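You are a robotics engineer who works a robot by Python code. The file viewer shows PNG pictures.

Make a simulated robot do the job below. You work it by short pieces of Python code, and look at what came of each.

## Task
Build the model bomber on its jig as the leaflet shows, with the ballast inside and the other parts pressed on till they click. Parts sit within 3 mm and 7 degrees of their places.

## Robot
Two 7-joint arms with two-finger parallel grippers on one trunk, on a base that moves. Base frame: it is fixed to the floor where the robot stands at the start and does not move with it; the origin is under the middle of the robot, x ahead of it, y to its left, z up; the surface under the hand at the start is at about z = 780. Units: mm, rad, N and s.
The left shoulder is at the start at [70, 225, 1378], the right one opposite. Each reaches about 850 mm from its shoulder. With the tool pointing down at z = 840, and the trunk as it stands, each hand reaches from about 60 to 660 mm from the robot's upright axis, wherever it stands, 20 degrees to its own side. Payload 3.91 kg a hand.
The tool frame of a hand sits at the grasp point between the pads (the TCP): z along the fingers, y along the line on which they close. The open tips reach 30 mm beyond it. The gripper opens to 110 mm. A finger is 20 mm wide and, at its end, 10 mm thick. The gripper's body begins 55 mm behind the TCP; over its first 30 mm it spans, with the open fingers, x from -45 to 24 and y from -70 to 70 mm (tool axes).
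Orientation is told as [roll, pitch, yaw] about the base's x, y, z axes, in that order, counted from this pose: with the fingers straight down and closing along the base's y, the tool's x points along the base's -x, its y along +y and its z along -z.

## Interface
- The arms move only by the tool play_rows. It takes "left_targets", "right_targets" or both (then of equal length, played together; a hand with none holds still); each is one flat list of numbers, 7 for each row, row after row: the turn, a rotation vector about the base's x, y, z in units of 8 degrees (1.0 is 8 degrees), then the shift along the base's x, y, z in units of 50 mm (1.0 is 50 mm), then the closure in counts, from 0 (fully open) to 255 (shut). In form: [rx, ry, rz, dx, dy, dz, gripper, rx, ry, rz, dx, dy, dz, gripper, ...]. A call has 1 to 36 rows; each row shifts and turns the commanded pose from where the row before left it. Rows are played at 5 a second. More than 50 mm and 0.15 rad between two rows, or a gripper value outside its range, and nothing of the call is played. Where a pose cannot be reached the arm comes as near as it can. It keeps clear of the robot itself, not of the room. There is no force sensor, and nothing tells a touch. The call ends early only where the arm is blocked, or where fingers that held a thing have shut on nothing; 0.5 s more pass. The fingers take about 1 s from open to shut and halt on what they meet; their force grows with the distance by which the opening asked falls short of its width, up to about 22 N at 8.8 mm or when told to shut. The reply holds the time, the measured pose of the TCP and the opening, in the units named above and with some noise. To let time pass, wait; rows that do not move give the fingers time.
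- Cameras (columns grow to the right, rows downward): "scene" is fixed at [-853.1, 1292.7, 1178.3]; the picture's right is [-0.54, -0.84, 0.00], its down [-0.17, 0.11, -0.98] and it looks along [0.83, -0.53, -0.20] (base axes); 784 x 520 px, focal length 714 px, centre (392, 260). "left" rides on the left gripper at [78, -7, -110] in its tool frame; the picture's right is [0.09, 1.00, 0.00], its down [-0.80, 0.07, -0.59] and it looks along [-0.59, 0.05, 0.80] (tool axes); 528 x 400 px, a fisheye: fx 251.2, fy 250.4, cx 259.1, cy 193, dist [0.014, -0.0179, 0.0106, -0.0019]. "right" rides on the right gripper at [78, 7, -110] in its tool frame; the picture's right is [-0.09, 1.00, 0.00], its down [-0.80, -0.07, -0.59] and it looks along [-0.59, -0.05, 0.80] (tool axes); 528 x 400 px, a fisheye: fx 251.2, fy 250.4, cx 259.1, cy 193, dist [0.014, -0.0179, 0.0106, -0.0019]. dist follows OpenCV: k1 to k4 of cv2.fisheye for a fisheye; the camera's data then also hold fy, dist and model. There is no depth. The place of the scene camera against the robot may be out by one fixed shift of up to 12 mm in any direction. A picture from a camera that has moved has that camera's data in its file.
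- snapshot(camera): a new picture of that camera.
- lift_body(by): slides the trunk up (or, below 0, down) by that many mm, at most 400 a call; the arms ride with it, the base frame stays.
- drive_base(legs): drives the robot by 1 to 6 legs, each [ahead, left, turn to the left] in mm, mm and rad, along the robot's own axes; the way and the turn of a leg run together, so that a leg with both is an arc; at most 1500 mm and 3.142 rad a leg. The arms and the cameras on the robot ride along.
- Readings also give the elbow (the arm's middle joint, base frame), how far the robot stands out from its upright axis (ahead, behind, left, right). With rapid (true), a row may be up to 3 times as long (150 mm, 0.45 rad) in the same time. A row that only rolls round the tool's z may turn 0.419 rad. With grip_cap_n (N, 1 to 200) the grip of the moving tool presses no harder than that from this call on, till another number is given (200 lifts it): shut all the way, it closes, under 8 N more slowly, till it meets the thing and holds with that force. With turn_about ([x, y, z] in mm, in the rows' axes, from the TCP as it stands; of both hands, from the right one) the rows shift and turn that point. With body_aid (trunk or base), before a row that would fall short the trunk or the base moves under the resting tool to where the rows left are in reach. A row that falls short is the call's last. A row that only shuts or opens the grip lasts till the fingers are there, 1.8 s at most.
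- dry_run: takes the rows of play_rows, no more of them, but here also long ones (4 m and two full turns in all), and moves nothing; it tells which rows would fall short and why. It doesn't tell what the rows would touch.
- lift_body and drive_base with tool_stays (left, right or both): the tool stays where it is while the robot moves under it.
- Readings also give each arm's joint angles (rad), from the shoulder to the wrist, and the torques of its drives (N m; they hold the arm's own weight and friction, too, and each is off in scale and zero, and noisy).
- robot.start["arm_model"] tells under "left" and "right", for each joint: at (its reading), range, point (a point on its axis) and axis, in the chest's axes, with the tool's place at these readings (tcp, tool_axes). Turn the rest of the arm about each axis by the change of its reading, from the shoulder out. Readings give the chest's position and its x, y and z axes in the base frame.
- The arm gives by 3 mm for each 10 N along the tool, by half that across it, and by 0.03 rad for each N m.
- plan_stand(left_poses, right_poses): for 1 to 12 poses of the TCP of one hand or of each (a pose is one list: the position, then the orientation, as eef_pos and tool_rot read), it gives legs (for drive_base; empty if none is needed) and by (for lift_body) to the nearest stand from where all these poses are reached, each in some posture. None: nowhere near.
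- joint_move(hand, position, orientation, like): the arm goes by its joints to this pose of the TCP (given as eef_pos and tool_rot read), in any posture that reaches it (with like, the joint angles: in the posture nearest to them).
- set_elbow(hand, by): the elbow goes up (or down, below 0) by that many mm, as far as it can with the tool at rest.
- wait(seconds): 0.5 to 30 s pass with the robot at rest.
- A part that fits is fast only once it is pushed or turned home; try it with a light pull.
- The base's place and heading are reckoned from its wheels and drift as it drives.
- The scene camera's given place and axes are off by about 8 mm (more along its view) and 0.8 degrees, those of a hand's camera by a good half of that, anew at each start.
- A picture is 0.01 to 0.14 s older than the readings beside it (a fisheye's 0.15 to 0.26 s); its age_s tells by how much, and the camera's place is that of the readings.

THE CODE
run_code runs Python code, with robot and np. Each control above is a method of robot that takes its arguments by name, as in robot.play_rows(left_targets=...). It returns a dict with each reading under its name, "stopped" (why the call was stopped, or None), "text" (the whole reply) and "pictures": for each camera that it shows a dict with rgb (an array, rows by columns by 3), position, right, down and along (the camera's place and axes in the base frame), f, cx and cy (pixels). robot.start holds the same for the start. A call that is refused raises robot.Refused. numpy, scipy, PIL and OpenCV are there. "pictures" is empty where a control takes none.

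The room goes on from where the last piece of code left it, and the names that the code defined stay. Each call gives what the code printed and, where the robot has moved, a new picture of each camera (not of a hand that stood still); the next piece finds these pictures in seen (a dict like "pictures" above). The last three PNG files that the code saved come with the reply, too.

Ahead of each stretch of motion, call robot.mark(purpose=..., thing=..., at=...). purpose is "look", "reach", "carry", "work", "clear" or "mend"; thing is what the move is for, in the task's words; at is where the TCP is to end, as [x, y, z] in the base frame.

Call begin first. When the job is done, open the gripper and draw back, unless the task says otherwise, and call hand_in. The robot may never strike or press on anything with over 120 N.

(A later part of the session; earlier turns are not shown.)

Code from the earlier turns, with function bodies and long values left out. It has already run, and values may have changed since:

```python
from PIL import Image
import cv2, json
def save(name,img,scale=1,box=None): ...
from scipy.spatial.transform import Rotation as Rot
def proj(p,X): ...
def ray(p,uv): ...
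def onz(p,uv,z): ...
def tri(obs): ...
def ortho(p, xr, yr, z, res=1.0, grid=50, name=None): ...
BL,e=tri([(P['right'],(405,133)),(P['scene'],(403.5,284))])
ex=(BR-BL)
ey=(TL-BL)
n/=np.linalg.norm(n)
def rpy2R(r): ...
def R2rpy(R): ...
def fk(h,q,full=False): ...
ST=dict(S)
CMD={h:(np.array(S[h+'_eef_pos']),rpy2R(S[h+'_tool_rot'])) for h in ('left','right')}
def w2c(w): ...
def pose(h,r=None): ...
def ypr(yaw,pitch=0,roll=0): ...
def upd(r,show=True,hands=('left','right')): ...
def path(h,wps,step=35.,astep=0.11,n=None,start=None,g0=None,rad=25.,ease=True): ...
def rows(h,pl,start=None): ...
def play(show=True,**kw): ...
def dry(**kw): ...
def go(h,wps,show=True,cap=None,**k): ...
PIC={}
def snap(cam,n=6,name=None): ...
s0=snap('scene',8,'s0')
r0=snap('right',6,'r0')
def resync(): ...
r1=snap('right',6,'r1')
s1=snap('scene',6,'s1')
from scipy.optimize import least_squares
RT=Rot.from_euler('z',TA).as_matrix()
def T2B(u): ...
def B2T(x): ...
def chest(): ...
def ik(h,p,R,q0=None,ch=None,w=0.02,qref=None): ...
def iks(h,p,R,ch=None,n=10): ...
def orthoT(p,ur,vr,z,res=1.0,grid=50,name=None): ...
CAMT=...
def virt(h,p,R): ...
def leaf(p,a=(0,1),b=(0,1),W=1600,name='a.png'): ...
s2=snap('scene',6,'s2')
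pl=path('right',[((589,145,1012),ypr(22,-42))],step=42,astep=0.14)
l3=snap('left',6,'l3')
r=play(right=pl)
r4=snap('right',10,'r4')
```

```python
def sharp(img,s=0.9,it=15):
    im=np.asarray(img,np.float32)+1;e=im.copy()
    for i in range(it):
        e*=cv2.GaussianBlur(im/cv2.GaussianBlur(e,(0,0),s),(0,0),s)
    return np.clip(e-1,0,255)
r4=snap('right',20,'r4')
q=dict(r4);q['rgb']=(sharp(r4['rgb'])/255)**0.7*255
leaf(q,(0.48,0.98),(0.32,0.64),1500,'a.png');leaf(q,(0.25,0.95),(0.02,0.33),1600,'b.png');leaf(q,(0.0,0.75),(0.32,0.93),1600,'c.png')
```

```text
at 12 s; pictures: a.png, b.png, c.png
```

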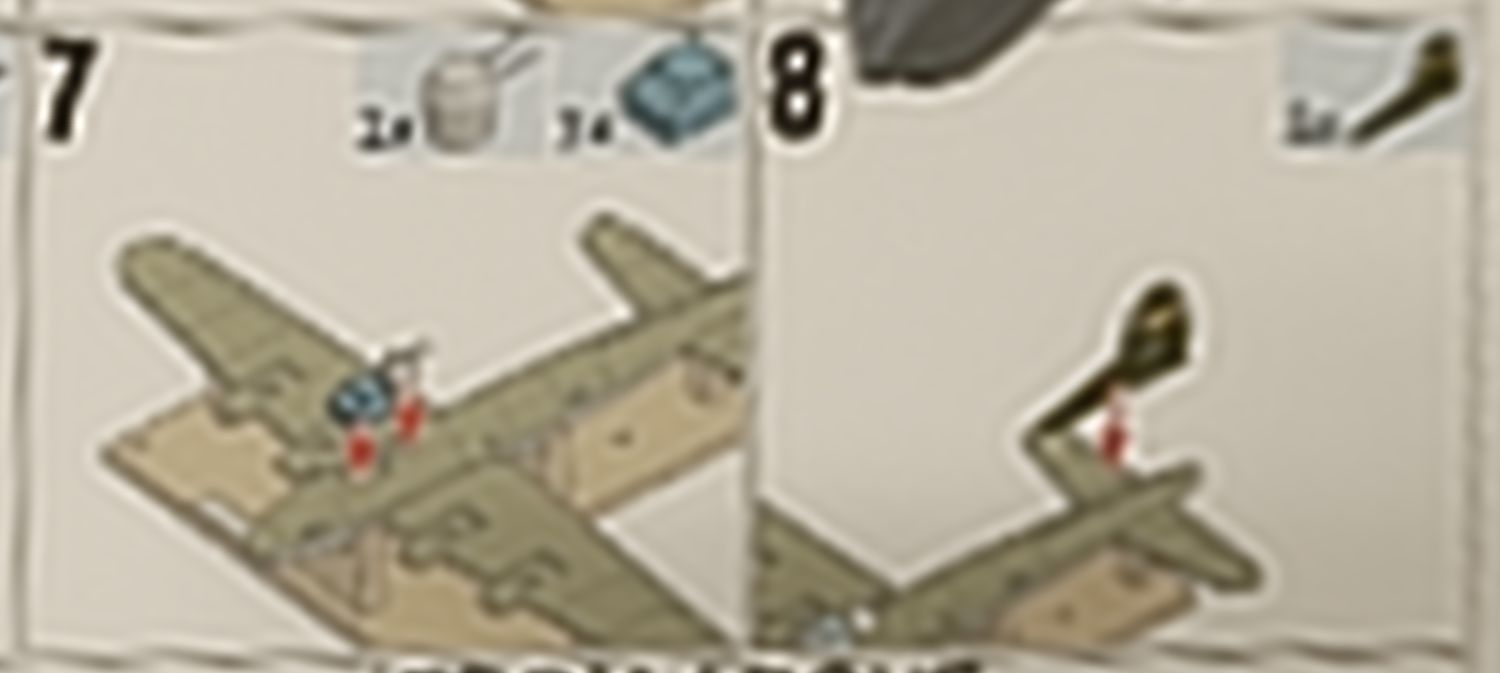

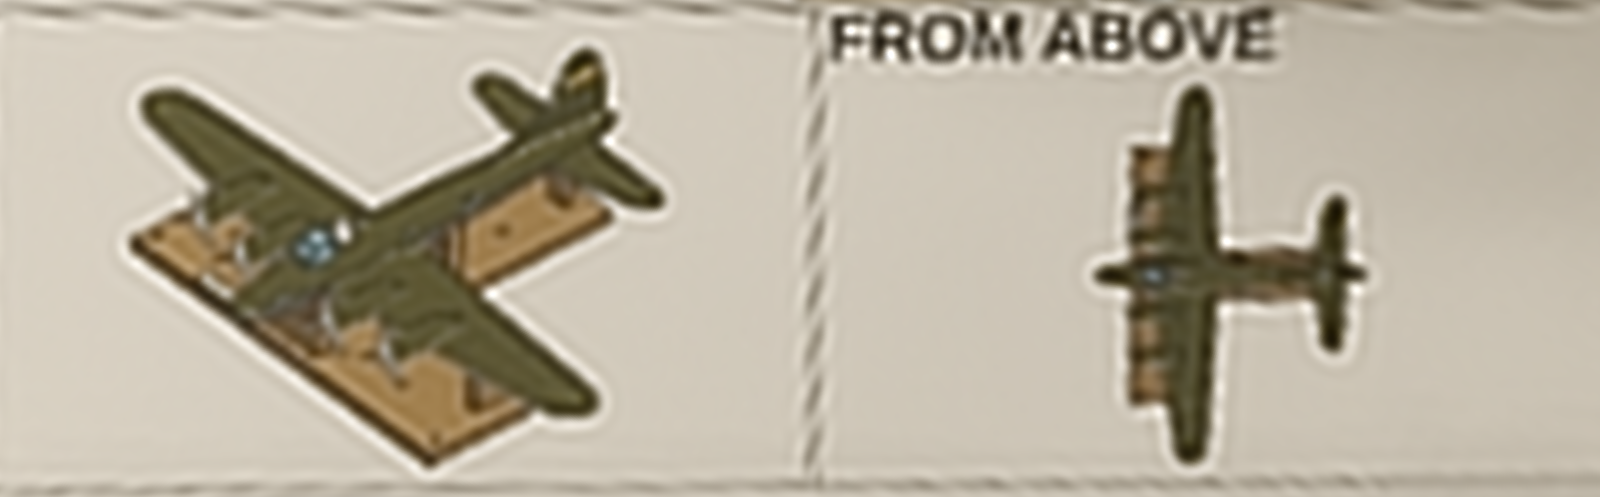

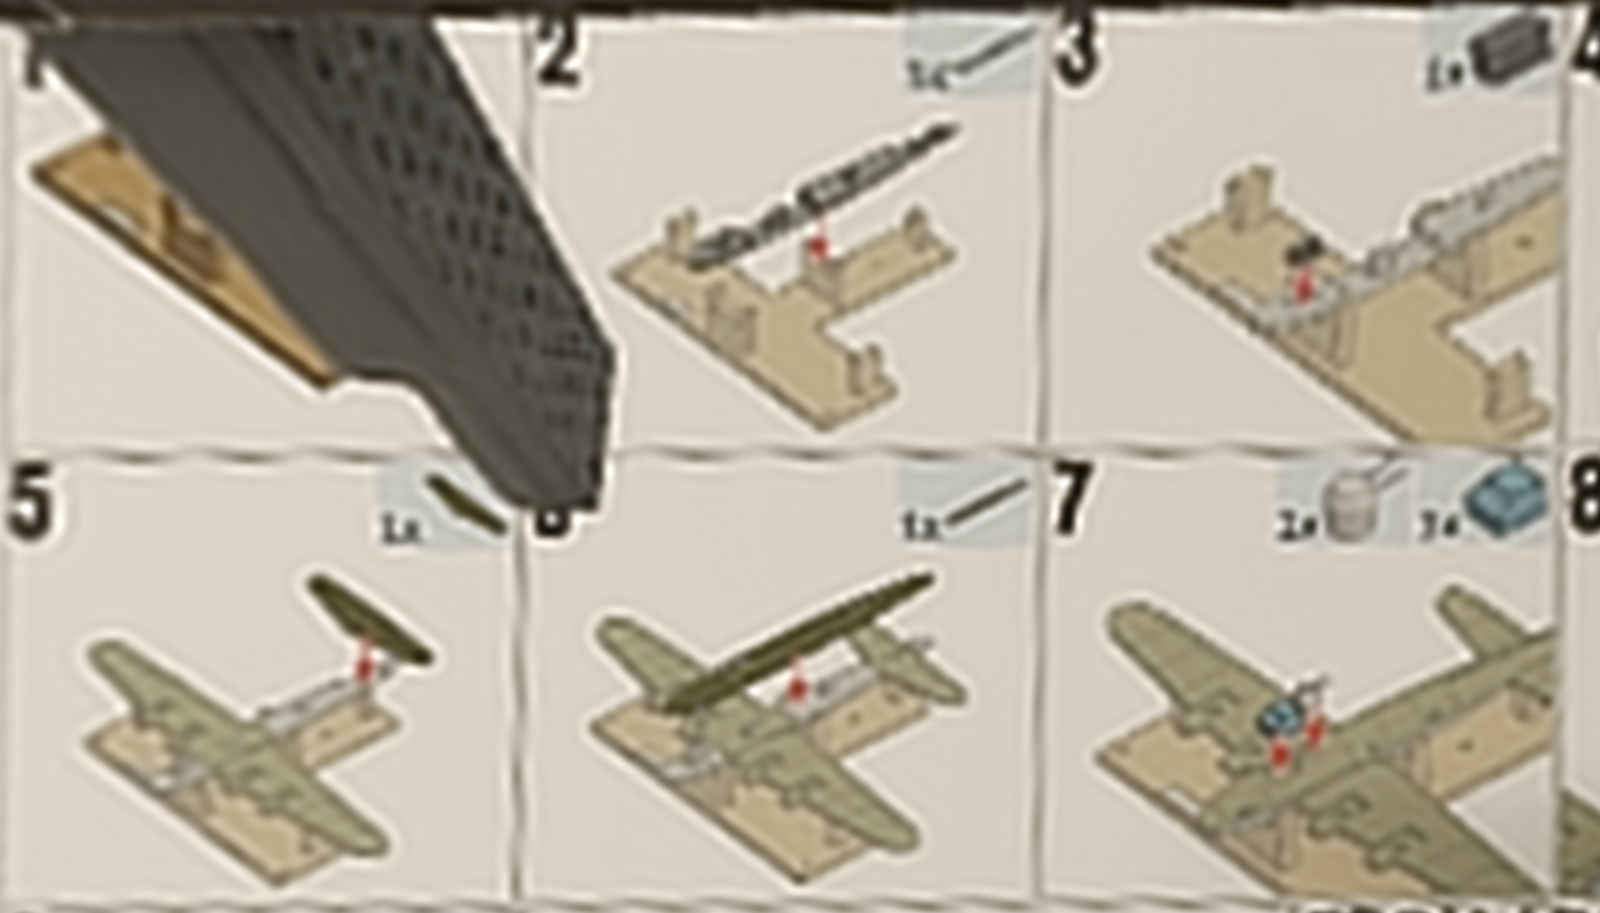

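```python
def TY(yaw=0,pitch=0,roll=0): return ypr(22.3+yaw,pitch,roll)
pl=path('right',[(T2B((470,-200,1000)),TY()),(T2B((494,-262,900)),TY()),(T2B((494,-262,810)),TY())]);d=dry(right=pl)
q=np.array(ST['right_joint angles'])
for p,R,g in pl:
    q,e,m,el=ik('right',p,R,q0=q,qref=q);c,C=chest();print(B2T(p).round(),q.round(2),round(e,1),B2T(C@el+c).round())
X,e=tri([(r0,(231,110)),(r1,(115,110)),(s0,(534.5,232))]);print('shaft',B2T(X),e)
```

```text
every row is in reach
[ 591.  -97. 1011.] [ 0.67  1.08 -0.94  1.66 -0.65 -0.57  1.63] 0.0 [ 177. -251. 1262.]
[ 574. -112. 1010.] [ 0.69  1.11 -0.92  1.65 -0.8  -0.53  1.7 ] 0.0 [ 176. -255. 1269.]
[ 554. -128. 1008.] [ 0.72  1.13 -0.91  1.63 -0.96 -0.47  1.75] 0.0 [ 176. -257. 1276.]
[ 535. -145. 1006.] [ 0.75  1.13 -0.9   1.59 -1.1  -0.42  1.78] 0.0 [ 177. -259. 1281.]
[ 515. -161. 1004.] [ 0.78  1.14 -0.9   1.54 -1.23 -0.37  1.78] 0.0 [ 180. -259. 1284.]
[ 496. -178. 1002.] [ 0.81  1.13 -0.91  1.48 -1.35 -0.33  1.77] 0.0 [ 184. -258. 1287.]
[ 478. -195.  999.] [ 0.84  1.12 -0.93  1.4  -1.45 -0.3   1.74] 0.0 [ 189. -256. 1288.]
[ 475. -212.  981.] [ 0.85  1.09 -0.95  1.3  -1.44 -0.29  1.67] 0.0 [ 194. -251. 1283.]
[ 482. -230.  952.] [ 0.84  1.04 -0.98  1.16 -1.37 -0.29  1.56] 0.0 [ 202. -244. 1274.]
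[ 489. -248.  923.] [ 0.85  0.98 -1.01  0.99 -1.3  -0.27  1.44] 0.0 [ 214. -233. 1264.]
[ 493. -260.  892.] [ 0.86  0.91 -1.05  0.82 -1.22 -0.25  1.33] 0.0 [ 228. -219. 1253.]
[ 494. -262.  857.] [ 0.85  0.82 -1.09  0.66 -1.15 -0.22  1.25] 0.0 [ 241. -200. 1240.]
[ 494. -262.  826.] [ 0.86  0.71 -1.13  0.45 -1.08 -0.17  1.16] 0.0 [ 259. -174. 1227.]
[ 494. -262.  810.] [ 0.9   0.6  -1.17  0.23 -1.04 -0.1   1.07] 0.0 [ 278. -146. 1221.]
shaft [ 437.07629062 -151.29367894  886.07007451] [array([ 0.1, -0.6]), array([0.1, 0.9]), array([0.3, 0.1])]
at 12 s; pictures: scene
```

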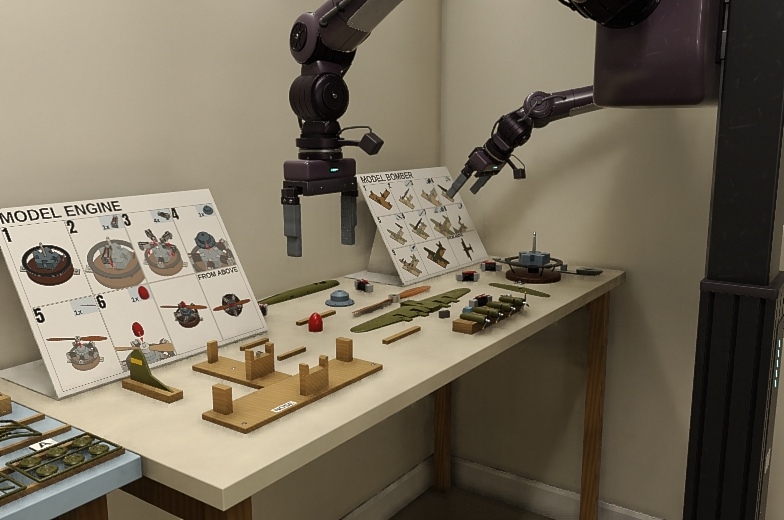

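```python
POS=[((496,783,850),0),((427,308,812),70),((335,783,865),0),((505,277,812),90),((400,783,860),90),((406,-7,811),-12),((572,783,860),-90),((811,334,812),90),((335,190,835),0),((375,875,870),0),((570,783,940),0),((570,909,850),0)]
def ps(Ls): return [list(T2B(p))+list(R2rpy(TY(y))) for p,y in Ls]
for L in (POS,POS[:-1],POS[:7]+POS[8:-1],POS[:5]+POS[6:-1]):
    r=robot.plan_stand(right_poses=[[float(x) for x in a] for a in ps(L)]);print(r['text'])
for uv0,uv1,uv2 in [((626,106),(637,106),(595,104))]:
    print(B2T(onz(s0,uv0,1200)))
# chest corner: front-left-bottom, fixed in the robot frame
s3=snap('scene',3,'s3')
def f(X):
    o=[]
    for (c,a,uv) in [((4.3,2.9),0,(627,107)),((3.6,3.9),0.4,(636,107)),((-85.9,221.7),0.398,(594,105))]:
        Y=Rot.from_euler('z',a).apply(X)+np.r_[c,0];o+=list(proj(s0,Y)-uv)
    return o
s=least_squares(f,[150,100,1200]);print(s.x,s.fun)
```

```text
legs: [[150.0, 300.0, 0.0], [0.0, 0.0, 1.047]]
by: -100.0
legs: [[75.0, 225.0, 0.0], [0.0, 0.0, 1.047]]
by: -100.0
legs: [[75.0, 225.0, 0.0], [0.0, 0.0, 1.047]]
by: -100.0
legs: [[300.0, 450.0, 0.0]]
by: 0.0
[ 300.66316815 -386.77229216 1200.        ]
[ 118.32066101  113.31912439 1192.9424571 ] [ 0.12332033 -0.02191085  0.73597583 -0.37990102 -0.73968984  0.35333829]
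at 12 s; pictures: scene
```

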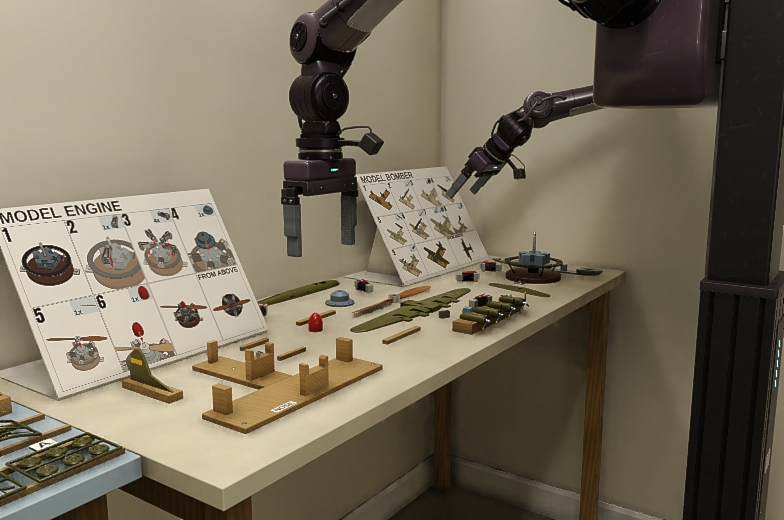

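```python
def mark(p,t,u): robot.mark(purpose=p,thing=t,at=[round(float(x),1) for x in T2B(u)])
mark('reach','lower fuselage half',(494,-262,812))
pl=path('right',[(T2B((478,-215,1000)),TY(),w2c(70))]);d=dry(right=pl)
if 'every row' in d['text']:
    r=play(right=pl);print(B2T(r['right_elbow']),r['stands out'],r['chest position'])
    r5=snap('right',8,'r5')
    orthoT(r5,(280,660),(-420,100),780,0.35,50,'a.png');
```

```text
every row is in reach
t 14.5 stopped: None
  right [522.2, -19.1, 1000.6] [-0.23 -0.34 22.29] w 70.1 cmd [ 523.8  -17.5 1000. ] q [0.918, 1.148, -1.019, 1.354, -1.452, -0.237, 1.696]
[ 194.24458124 -258.21962098 1302.2       ] [517.0, 265.0, 580.0, 560.0] [-84.5, 216.9, 1376.5]
at 14 s; pictures: scene, right, a.png
```

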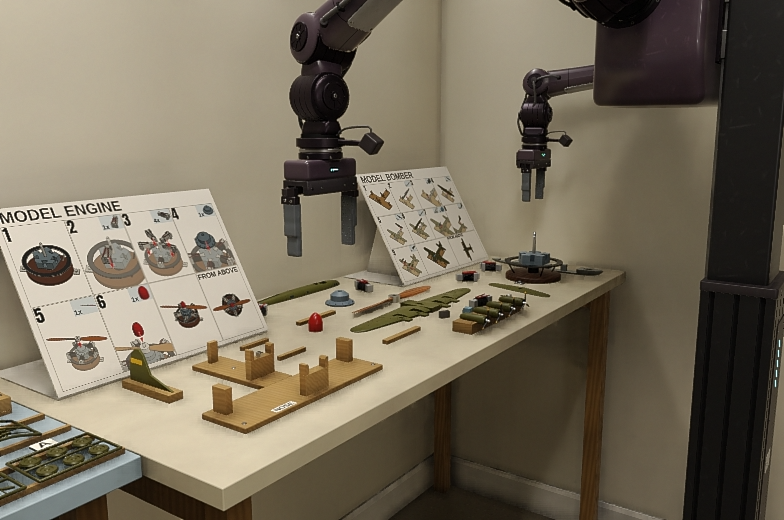

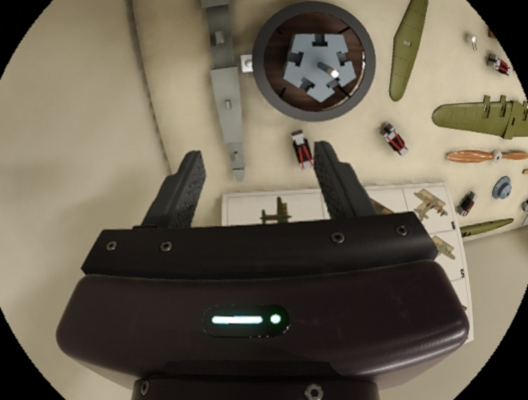

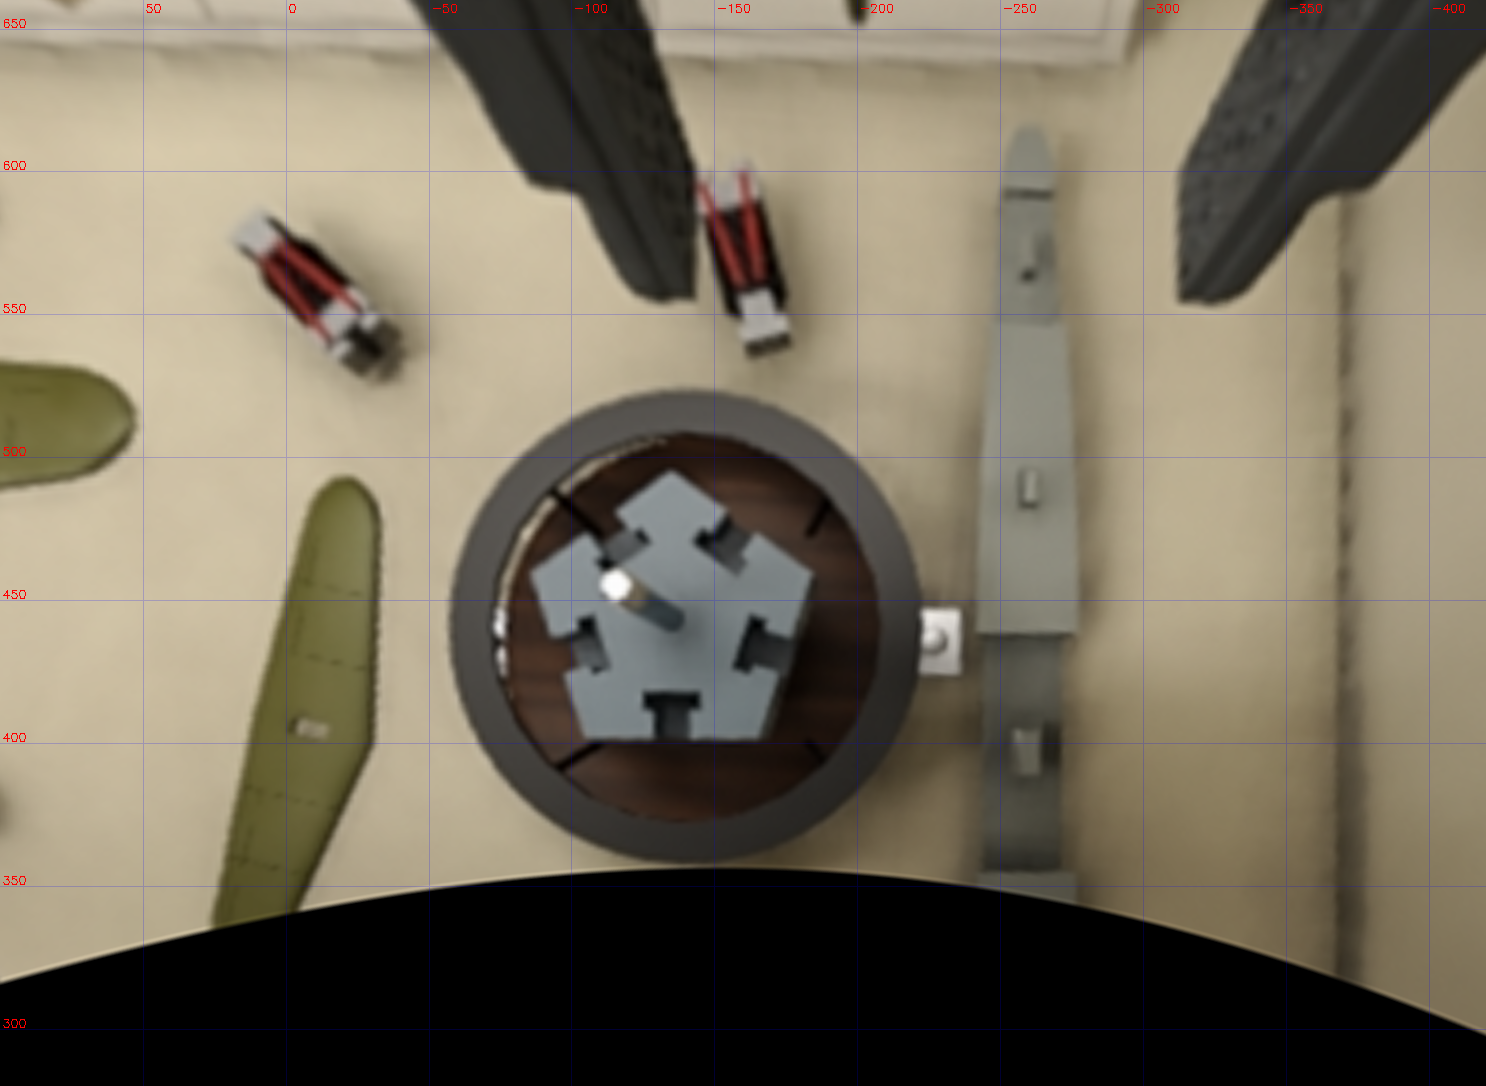

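```python
r=robot.lift_body(by=-60);upd(r);resync();print(r['chest position'],r['stands out'])
r6=snap('right',8,'r6');l6=snap('left',8,'l6')
r=go('right',[(T2B((494,-257,880)),TY(),w2c(56))]);print(B2T(r['right_elbow']),r['stands out'],r['chest position'])
r7=snap('right',8,'r7')
orthoT(r7,(380,660),(-400,-50),790,0.25,50,'a.png');
orthoT(l6,(300,620),(600,960),790,0.25,50,'b.png');
```

```text
t 15.8 stopped: None
  left [71.5, 823.0, 958.2] [-0.11  0.23 22.86] w 110.1 cmd [  69.4  824.8 1016.2] q [-0.639, 1.808, 0.141, 1.703, -1.04, 0.126, 1.831]
  right [522.2, -19.6, 941.6] [-0.29 -0.06 22.35] w 70.1 cmd [ 523.8  -17.5 1000. ] q [0.925, 1.143, -1.021, 1.349, -1.459, -0.239, 1.698]
[-85.7, 217.0, 1316.5] [518.0, 265.0, 580.0, 559.0]
t 17.1 stopped: None
  right [554.4, -50.4, 878.5] [ 0.06  0.11 22.29] w 55.8 cmd [554.6 -50.3 880. ] q [0.988, 1.035, -1.225, 1.012, -1.276, -0.15, 1.484]
[ 215.52589521 -236.90048226 1228.1       ] [536.0, 265.0, 580.0, 555.0] [-85.2, 217.2, 1316.7]
at 17 s; pictures: scene, right, left, a.png, b.png
```

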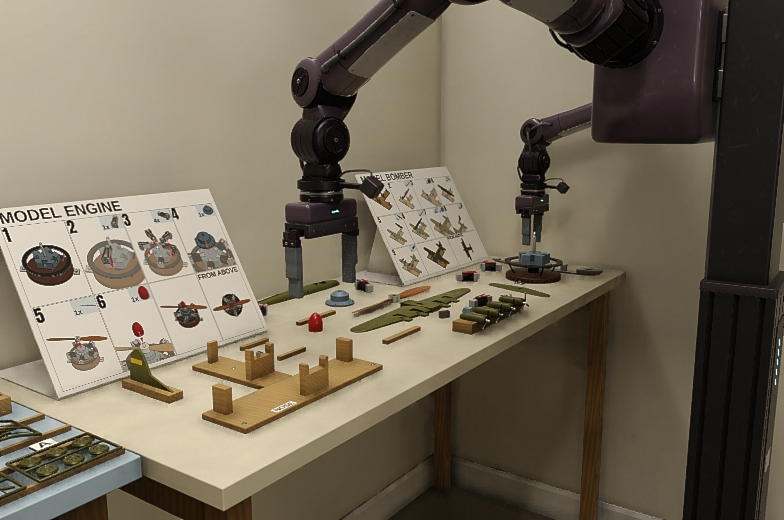

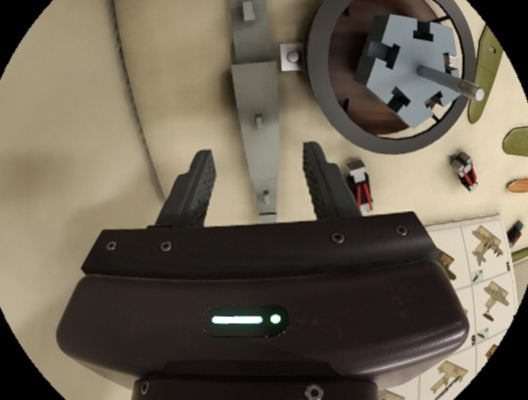

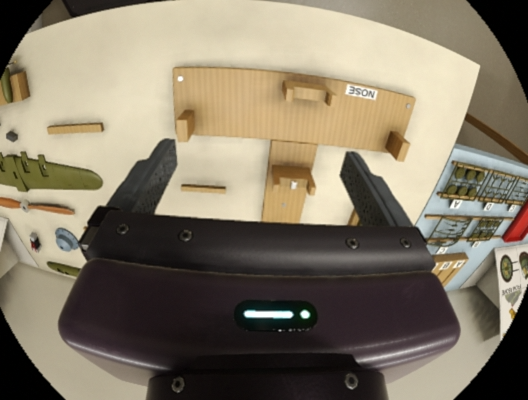

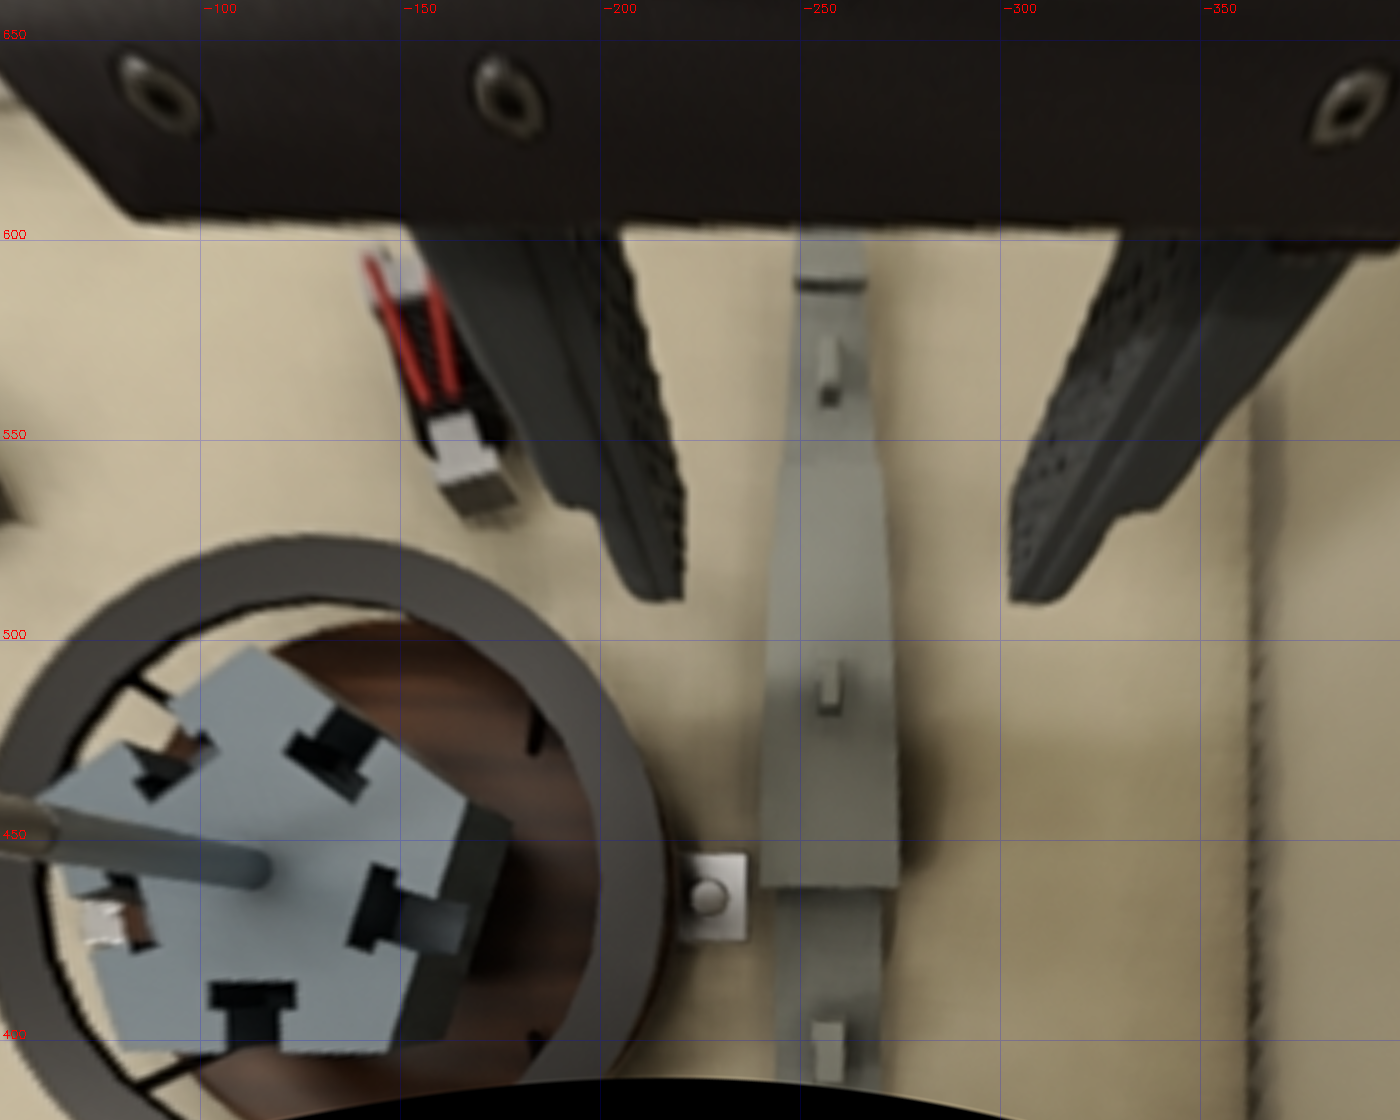

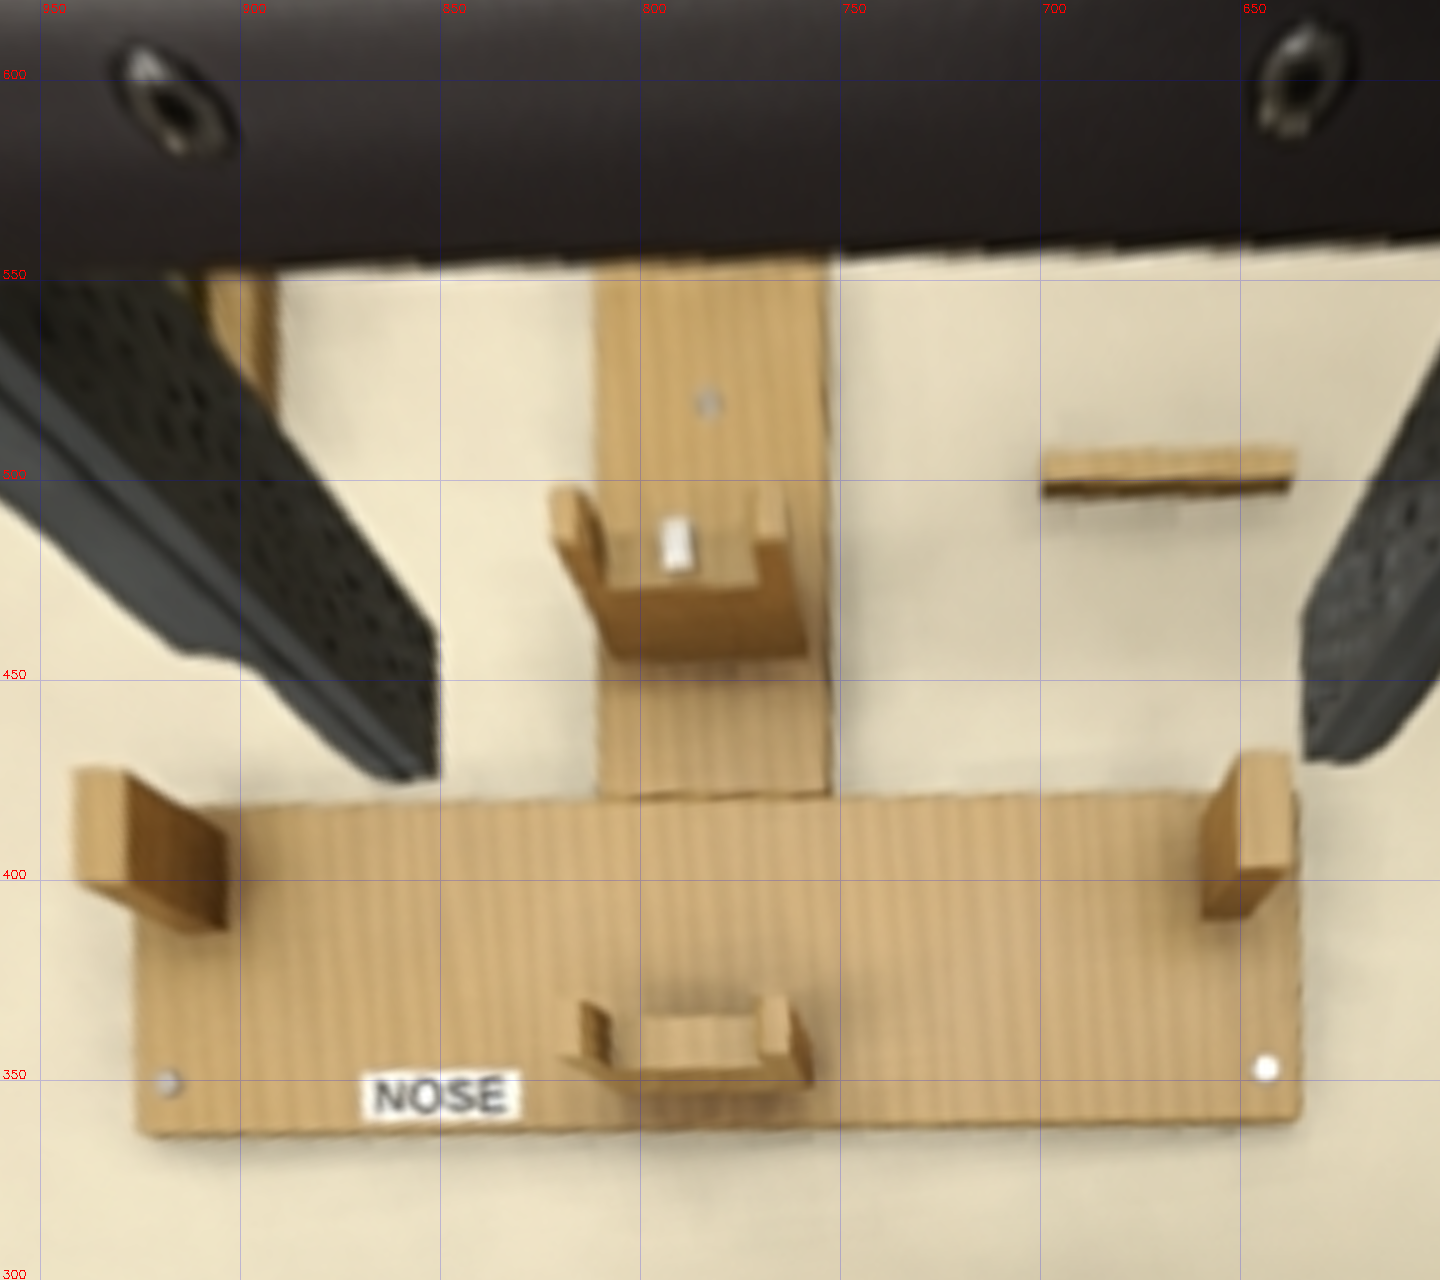

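```python
def zoom(p,box,s=8,name=None,gamma=1.0,pts=None,lines=None,tick=10,sh=False):
    x0,y0,x1,y1=box
    im=np.asarray(p['rgb'],np.float32)
    if sh: im=sharp(im,0.7,8)
    im=(np.clip(im,0,255)/255)**gamma*255
    X,Y=np.meshgrid(x0+np.arange(int((x1-x0)*s))/s,y0+np.arange(int((y1-y0)*s))/s)
    o=np.clip(cv2.remap(im.astype(np.float32),X.astype(np.float32),Y.astype(np.float32),cv2.INTER_CUBIC),0,255).astype(np.uint8)
    for x in range(int(np.ceil(x0/tick)*tick),int(x1),tick):
        c=int((x-x0)*s);cv2.line(o,(c,0),(c,8),(255,0,0),1);cv2.putText(o,str(x),(c+2,18),0,0.4,(255,0,0),1)
    for y in range(int(np.ceil(y0/tick)*tick),int(y1),tick):
        c=int((y-y0)*s);cv2.line(o,(0,c),(8,c),(255,0,0),1);cv2.putText(o,str(y),(10,c+4),0,0.4,(255,0,0),1)
    if pts is not None:
        for u,v in np.reshape(pts,(-1,2)): cv2.drawMarker(o,(int(round((u-x0)*s)),int(round((v-y0)*s))),(255,0,255),cv2.MARKER_CROSS,9,1)
    for L in (lines or []):
        cv2.polylines(o,[np.round((np.asarray(L)-[x0,y0])*s).astype(np.int32)],False,(0,255,255),1,cv2.LINE_AA)
    if name: Image.fromarray(o).save(name)
    return o
def toolof(p):
    o,A=CAMT[p['cam']];M=np.array([p['right'],p['down'],p['along']])
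    R=Rot.from_matrix(M.T@np.linalg.inv(A.T)).as_matrix()
    return p['position']-R@o,R
for h in CAMT:
    o,A=CAMT[h];CAMT[h]=(o,Rot.from_matrix(A).as_matrix())
for k in ('r0','r5','r7'):
    p,R=toolof(PIC[k]);print(k,p.round(2),np.degrees(R2rpy(R)).round(2))
def tips(p,w):
    t,R=toolof(p);return proj(p,[t+R@np.array([x,y*w/2,30]) for x in (10,-10) for y in (-1,1)])
ims=[zoom(PIC[k],(150,130,380,200),7,None,0.6,tips(PIC[k],w)) for k,w in (('r1',110),('r5',70.1),('r7',55.8))]
Image.fromarray(np.vstack(ims)).save('a.png')
```

```text
r0 [ 437.85   67.25 1116.76] [0.02 0.03 0.01]
r5 [ 521.48  -19.43 1000.95] [-0.18 -0.24 22.3 ]
r7 [554.81 -51.12 878.4 ] [ 0.09  0.14 22.29]
at 17 s; pictures: a.png
```

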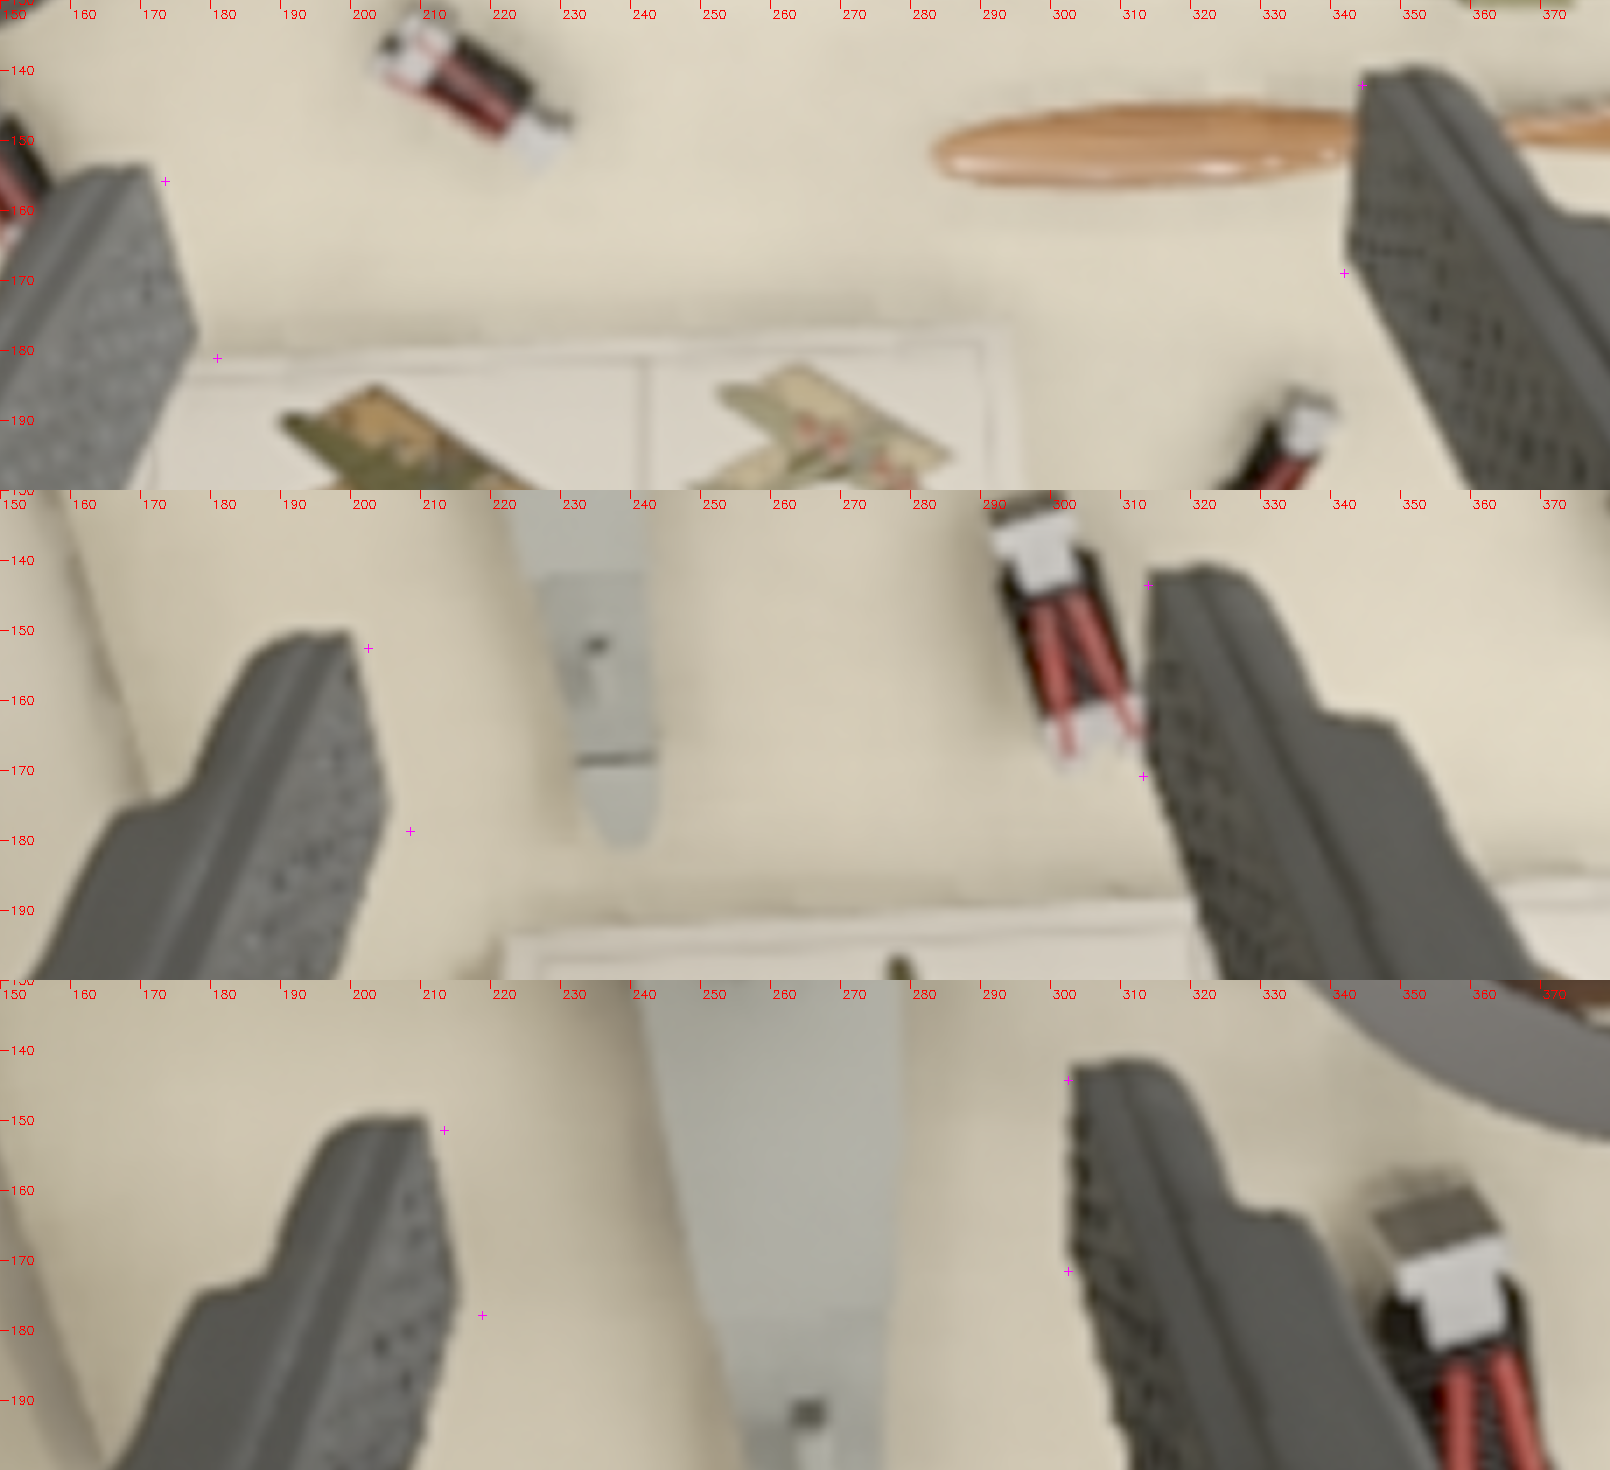

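```python
HE={'left':np.zeros(6),'right':np.zeros(6)}   # shift (tool axes), rotation (tool axes)
SO={}  # stand offsets (du,dv,dyaw about PIV)
VO={}  # per view offsets
PIV=np.array([450,400,780.])
for k,st,w in [('r0',0,110),('l0',0,110),('r1',1,110),('l1',1,110),('r2',2,110),('r3',3,110),('l3',3,110),('r4',3,110),('r5',3,70),('r6',3,70),('l6',3,110),('r7',3,56)]:
    PIC[k]['stand']=st;PIC[k]['w']=w;PIC[k]['name']=k
STAND=3
def rv(x): return cv2.Rodrigues(np.asarray(x,float))[0]
def cal(p,he=None,so=None,vo=None):
    if isinstance(p,str): p=PIC[p]
    h=p['cam']
    if 'tl' not in p:
        t,R=toolof(p);p['tl']=(B2T(t),RT.T@R)
    t,R=p['tl']
    he=HE[h] if he is None else he
    so=SO.get(p.get('stand'),np.zeros(3)) if so is None else so
    vo=VO.get(p.get('name'),np.zeros(6)) if vo is None else vo
    Z=rv([0,0,so[2]]);t=Z@(t-PIV)+PIV+np.r_[so[:2],0];R=Z@R
    W=rv(vo[3:]);w=t-190*R[:,2];t=w+W@(t-w)+vo[:3];R=W@R
    o,A=CAMT[h];q=dict(p);q['position']=t+R@(o+he[:3]);q['right'],q['down'],q['along']=A@(R@rv(he[3:])).T;q['t']=t;q['R']=R
    return q
def gmask(p):
    q=cal(p);m=np.zeros((400,528),np.uint8);w=q['w']
    for s in (-1,1):
        for (xa,ya,z0,z1) in ((11,13,31,0),(13,22,8,-56)):
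            c=[q['t']+q['R']@np.array([x,s*y,z]) for x in (-xa,xa) for y in (w/2,w/2+ya) for z in (z0,z1)]
            cv2.fillConvexPoly(m,cv2.convexHull(proj(q,c).astype(np.int32)),1)
    poly=np.array([(95,226),(420,209),(470,320),(470,400),(55,400),(55,320)]) if q['cam']=='right' else np.array([(92,205),(425,226),(462,320),(462,400),(55,400),(55,320)])
    cv2.fillPoly(m,[poly],1)
    yy,xx=np.mgrid[:400,:528];m[np.hypot(xx-259,yy-193)>272]=1
    m=cv2.dilate(m,np.ones((9,9),np.uint8));m[:2]=1;m[:,:2]=1;m[:,-2:]=1
    return m
def patch(q,X,e1,e2,r,res):
    a=np.arange(-r,r+1e-6,res);A,B=np.meshgrid(a,a)
    uv=proj(q,X+A[...,None]*e1+B[...,None]*e2).astype(np.float32)
    im=cv2.remap(q['rgb'].astype(np.float32),uv[...,0],uv[...,1],cv2.INTER_CUBIC).mean(2)
    ok=cv2.remap(q['mask'],uv[...,0],uv[...,1],cv2.INTER_NEAREST,borderValue=1)
    J=np.array([proj(q,X+e1)-proj(q,X),proj(q,X+e2)-proj(q,X)])
    return im,ok,np.linalg.svd(J)[1].min()
def track(X,e1,e2,r,Q,search=12,thr=0.9,minres=0.35):
    res=0.5;k=int(search/res);c={}
    for nm,q in Q.items():
        im,ok,sc=patch(q,X,e1,e2,r+search,res)
        if ok[k-4:-k+4,k-4:-k+4].max()==0 and sc>minres: c[nm]=(im,sc)
    if len(c)<2: return {}
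    ref=max(c,key=lambda a:c[a][1]);out={ref:proj(Q[ref],X)}
    for nm,(im,sc) in c.items():
        if nm==ref: continue
        sg=0.7*np.sqrt(max(1/sc**2-1/c[ref][1]**2,0.01))/res
        T=cv2.GaussianBlur(c[ref][0],(0,0),sg)[k:-k,k:-k]
        M=cv2.matchTemplate(im,T,cv2.TM_CCOEFF_NORMED);_,mx,_,(i,j)=cv2.minMaxLoc(M)
        if mx<thr or min(i,j)==0 or max(i,j)==2*k: continue
        di=0.5*(M[j,i-1]-M[j,i+1])/(M[j,i-1]-2*M[j,i]+M[j,i+1]);dj=0.5*(M[j-1,i]-M[j+1,i])/(M[j-1,i]-2*M[j,i]+M[j+1,i])
        out[nm]=proj(Q[nm],X+(i+di-k)*res*e1+(j+dj-k)*res*e2)
    return out if len(out)>1 else {}
def views(names):
    Q={}
    for k in names:
        if 'mask' not in PIC[k]: PIC[k]['mask']=gmask(PIC[k])
        Q[k]=cal(k)
    return Q
EU,EV=np.array([1.,0,0]),np.array([0,1.,0])
names=['r0','r1','r2','r3','r4','r5','r6','r7','l0','l1','l3','l6']
Q=views(names)
FL=[((405,-8,783),12),((488,-20,782),14),((326,18,782),14),((511,58,783),16),((511,488,783),16),((506,276,790),12),((490,180,786),14),((485,228,786),14),((485,320,786),14),((490,368,786),14),((588,257,795),12),((588,112,792),12),((588,400,792),12),((436,-228,782),9),((436,-72,782),9),((420,420,785),12),((420,520,785),12),((632,420,785),12),((632,520,785),12),((510,638,785),12),((510,697,785),12),((600,638,785),12),((600,697,785),12),((438,-257,794),20),((356,-257,794),18),((588,-257,793),12),((610,-257,793),10),((486,-257,796),8),((354,646,788),8),((352,918,788),8),((348,850,788),14),((524,784,788),8),((265,-360,780),14),((260,1032,780),14)]
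FT=[]
for X,rr in FL:
    o=track(np.array(X,float),EU,EV,rr,Q,thr=0.85)
    if o: FT.append([np.array(X,float),o])
e1=B2T(ex/np.linalg.norm(ex));e2=B2T(ey/np.linalg.norm(ey))
for a in (0.06,0.14,0.22,0.35,0.43,0.51,0.65,0.77,0.86,0.94):
    for b in (0.1,0.2,0.3,0.42,0.5,0.6,0.72,0.8):
        X=B2T(BL+a*ex+b*ey)
        im,ok,sc=patch(Q['r4'],X,e1,e2,16,0.5)
        if cv2.cornerMinEigenVal(im,51)[32,32]<1.0: continue
        o=track(X,e1,e2,16,Q,thr=0.88,minres=0.25)
        if o: FT.append([X,o])
print(len(FT),{k:sum(k in f[1] for f in FT) for k in names})
FING={'right':[(110,[(171.4,153.5),(344.6,140.3),(178.4,177.9),(342.3,166.4)]),(70.1,[(200.1,150.3),(314.3,141.2),(205.9,175.4),(313.6,167.9)]),(55.8,[(210.7,149.3),(303,142),(215.9,175),(302.6,168.9)])],
 'left':[(110,[(175.3,139.6),(346.2,151.6),(177.2,164.5),(339.8,175.0)])]}
from scipy.sparse import lil_matrix
def BA(names,FT,fix=None,sv=(0.4,0.0015),fixhe=False,verbose=True):
    fix=STAND if fix is None else fix
    stands=sorted({PIC[k]['stand'] for k in names}-{fix});ns=len(stands);nv=len(names)
    x0=np.r_[HE['left'],HE['right'],1.2,np.ravel([SO.get(s,np.zeros(3)) for s in stands]),np.zeros(6*nv),np.ravel([f[0] for f in FT])]
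    i1=13;i2=i1+3*ns;i3=i2+6*nv
    ob={k:([i for i,f in enumerate(FT) if k in f[1]],np.array([f[1][k] for f in FT if k in f[1]]).reshape(-1,2)) for k in names}
    he0=np.r_[HE['left'],HE['right']]
    def f(x,sp=False):
        he={'left':x[:6],'right':x[6:12]};X=x[i3:].reshape(-1,3);o=[];dep=[]
        for j,k in enumerate(names):
            p=PIC[k];si=stands.index(p['stand']) if p['stand']!=fix else None
            so=x[i1+3*si:i1+3*si+3] if si is not None else SO.get(fix,np.zeros(3))
            q=cal(p,he[p['cam']],so,x[i2+6*j:i2+6*j+6])
            e=(proj(q,X[ob[k][0]])-ob[k][1])/0.3
            e=e/(1+(e**2).sum(1,keepdims=True)/4)**0.35
            o.append(e.ravel())
            if sp:
                b=list(range(0,6) if p['cam']=='left' else range(6,12))+([] if si is None else list(range(i1+3*si,i1+3*si+3)))+list(range(i2+6*j,i2+6*j+6))
                for i in ob[k][0]: dep+=[b+[i3+3*i,i3+3*i+1,i3+3*i+2]]*2
        for h in FING:
            q=cal(h[0]+'0',he[h],np.zeros(3),np.zeros(6))
            for w,uv in FING[h]:
                o.append(((proj(q,[q['t']+q['R']@np.array([a,b*(w/2+x[12]),30]) for a in (10,-10) for b in (-1,1)])-uv)/0.4).ravel());dep+=[list(range(13))]*8
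        o.append((x[:12]-he0)/np.tile([.01,.01,.01,1e-5,1e-5,1e-5],2) if fixhe else x[:12]/np.tile([3,3,3,.006,.006,.006],2));o.append([(x[12]-1)/1])
        o.append(x[i1:i2]/np.tile([8,8,.015],ns));o.append(x[i2:i3]/np.tile([sv[0]]*3+[sv[1]]*3,nv));dep+=[[i] for i in range(i3)]
        return dep if sp else np.concatenate(o)
    dep=f(x0,True);Sp=lil_matrix((len(dep),len(x0)))
    for i,d in enumerate(dep): Sp[i,d]=1
    from scipy.optimize._numdiff import approx_derivative,group_columns
    Sp=Sp.tocsr();gp=group_columns(Sp);x=x0.copy()
    for it in range(12):
        J=approx_derivative(f,x,method='2-point',abs_step=1e-6,sparsity=(Sp,gp));e=f(x)
        H=(J.T@J).toarray()+np.eye(len(x))*1e-3;dx=-np.linalg.solve(H,J.T@e);a=1
        while (f(x+a*dx)**2).sum()>(e**2).sum() and a>0.01: a/=2
        x=x+a*dx
    sd=np.sqrt(np.diag(np.linalg.inv(H)))
    HE['left']=x[:6];HE['right']=x[6:12]
    for i,s in enumerate(stands): SO[s]=x[i1+3*i:i1+3*i+3]
    for j,k in enumerate(names): VO[k]=x[i2+6*j:i2+6*j+6]
    for i,ft in enumerate(FT): ft[0]=x[i3+3*i:i3+3*i+3]
    if verbose:
        print('L',x[:3].round(2),np.degrees(x[3:6]).round(2),'sd',sd[:3].round(2));print('R',x[6:9].round(2),np.degrees(x[9:12]).round(2),'sd',sd[6:9].round(2),'inset',x[12].round(2))
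        print({s:(SO[s][:2].round(1),np.degrees(SO[s][2]).round(2)) for s in stands})
        for k in names:
            e=proj(cal(k),np.array([FT[i][0] for i in ob[k][0]]).reshape(-1,3))-ob[k][1]
            print(k,len(e),'med %.2f'%(np.median(np.hypot(*e.T)) if len(e) else 0),VO[k][:3].round(2),np.degrees(VO[k][3:]).round(2))
BA(names,FT)
for f in FT[:32]: print(f[0].round(1),list(f[1]))
```

```text
42 {'r0': 9, 'r1': 12, 'r2': 3, 'r3': 4, 'r4': 24, 'r5': 7, 'r6': 8, 'r7': 12, 'l0': 8, 'l1': 17, 'l3': 6, 'l6': 6}
L [ 1.06 -1.28 -4.47] [-0.31 -0.61  0.49] sd [0.54 0.43 0.58]
R [-0.66  1.31 -3.86] [ 0.27  0.24 -0.15] sd [0.45 0.33 0.59] inset 1.72
{0: (array([-0.8,  2.7]), np.float64(0.22)), 1: (array([-0.6,  3. ]), np.float64(0.02)), 2: (array([-1.1, -1.1]), np.float64(0.78))}
r0 9 med 0.20 [-0.09 -0.07 -0.1 ] [-0.06  0.05  0.04]
r1 12 med 0.09 [-0.09 -0.12 -0.09] [-0.06  0.05  0.02]
r2 3 med 0.10 [-0.   -0.    0.04] [0.01 0.   0.01]
r3 4 med 0.15 [-0.04  0.    0.02] [0.01 0.01 0.02]
r4 24 med 0.04 [-0.24 -0.08  0.05] [-0.02  0.05  0.01]
r5 7 med 0.15 [0.27 0.02 0.44] [ 0.07 -0.14  0.01]
r6 8 med 0.10 [ 0.06  0.12 -0.35] [-0.    0.03 -0.05]
r7 12 med 0.06 [-0.03 -0.03  0.04] [ 0.02  0.04 -0.04]
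l0 8 med 0.07 [ 0.09  0.08 -0.14] [ 0.07 -0.03 -0.02]
l1 17 med 0.10 [0.09 0.13 0.05] [-0.   -0.05  0.02]
l3 6 med 0.10 [-0.19 -0.18  0.05] [-0.06  0.06  0.02]
l6 6 med 0.05 [ 0.17  0.12 -0.02] [ 0.03 -0.05 -0.02]
[404.2  -1.3 776.9] ['r6', 'r5']
[488.1 -17.4 781.1] ['r6', 'r0', 'r1', 'r5', 'r7', 'l0']
[510.7  59.6 780.2] ['r1', 'r0', 'r5', 'r6', 'r7', 'l0']
[515.3 493.9 780.5] ['l0', 'r3', 'l1']
[508.4 278.1 791.4] ['l0', 'r0', 'r1', 'r2']
[492.1 177.4 779.4] ['l0', 'l1']
[591.8 257.9 795.4] ['l0', 'r2']
[591.9 115.  781.5] ['r2', 'r0', 'r1']
[595.1 404.5 786. ] ['l0', 'r3']
[ 435.6 -227.4  784.8] ['r7', 'r5', 'r6']
[422.8 422.2 788.2] ['l1', 'l3', 'l6']
[425.6 523.6 782.8] ['l1', 'r3', 'l3', 'l6']
[637.3 524.2 787.5] ['l0', 'r3']
[512.5 695.7 791.2] ['l6', 'l3']
[ 590.5 -257.1  791.3] ['r6', 'r0', 'r5']
[ 609.1 -261.4  790.9] ['r4', 'r0']
[355.8 646.  791.9] ['l6', 'l1', 'l3']
[351.3 849.5 795. ] ['l6', 'l3']
[ 265.7 1029.4  789.1] ['l6', 'l3']
[657.4  94.3 812.6] ['r4', 'r1', 'r5', 'r6', 'r7']
[671.8  94.7 837.6] ['r4', 'r5', 'r6', 'r7']
[685.5  94.5 863.2] ['r4', 'r6', 'r7']
[656.8  61.7 812.3] ['r4', 'r1', 'r7']
[671.4  62.  837.3] ['r4', 'r7']
[685.8  62.3 862.5] ['r4', 'r7', 'l1']
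[702.8  62.4 892.8] ['r4', 'r7', 'l1']
[714.5  62.5 912.8] ['r4', 'l1']
[670.5  28.9 837.4] ['r4', 'r7']
[685.   29.1 862.4] ['r4', 'r7', 'l1']
[713.7  29.5 912.8] ['r4', 'l1']
[655.6 -24.8 811.5] ['r4', 'r1', 'l1']
[669.4 -24.7 837. ] ['r4', 'r1', 'l1']
at 17 s; pictures: none, as the robot has not moved
```

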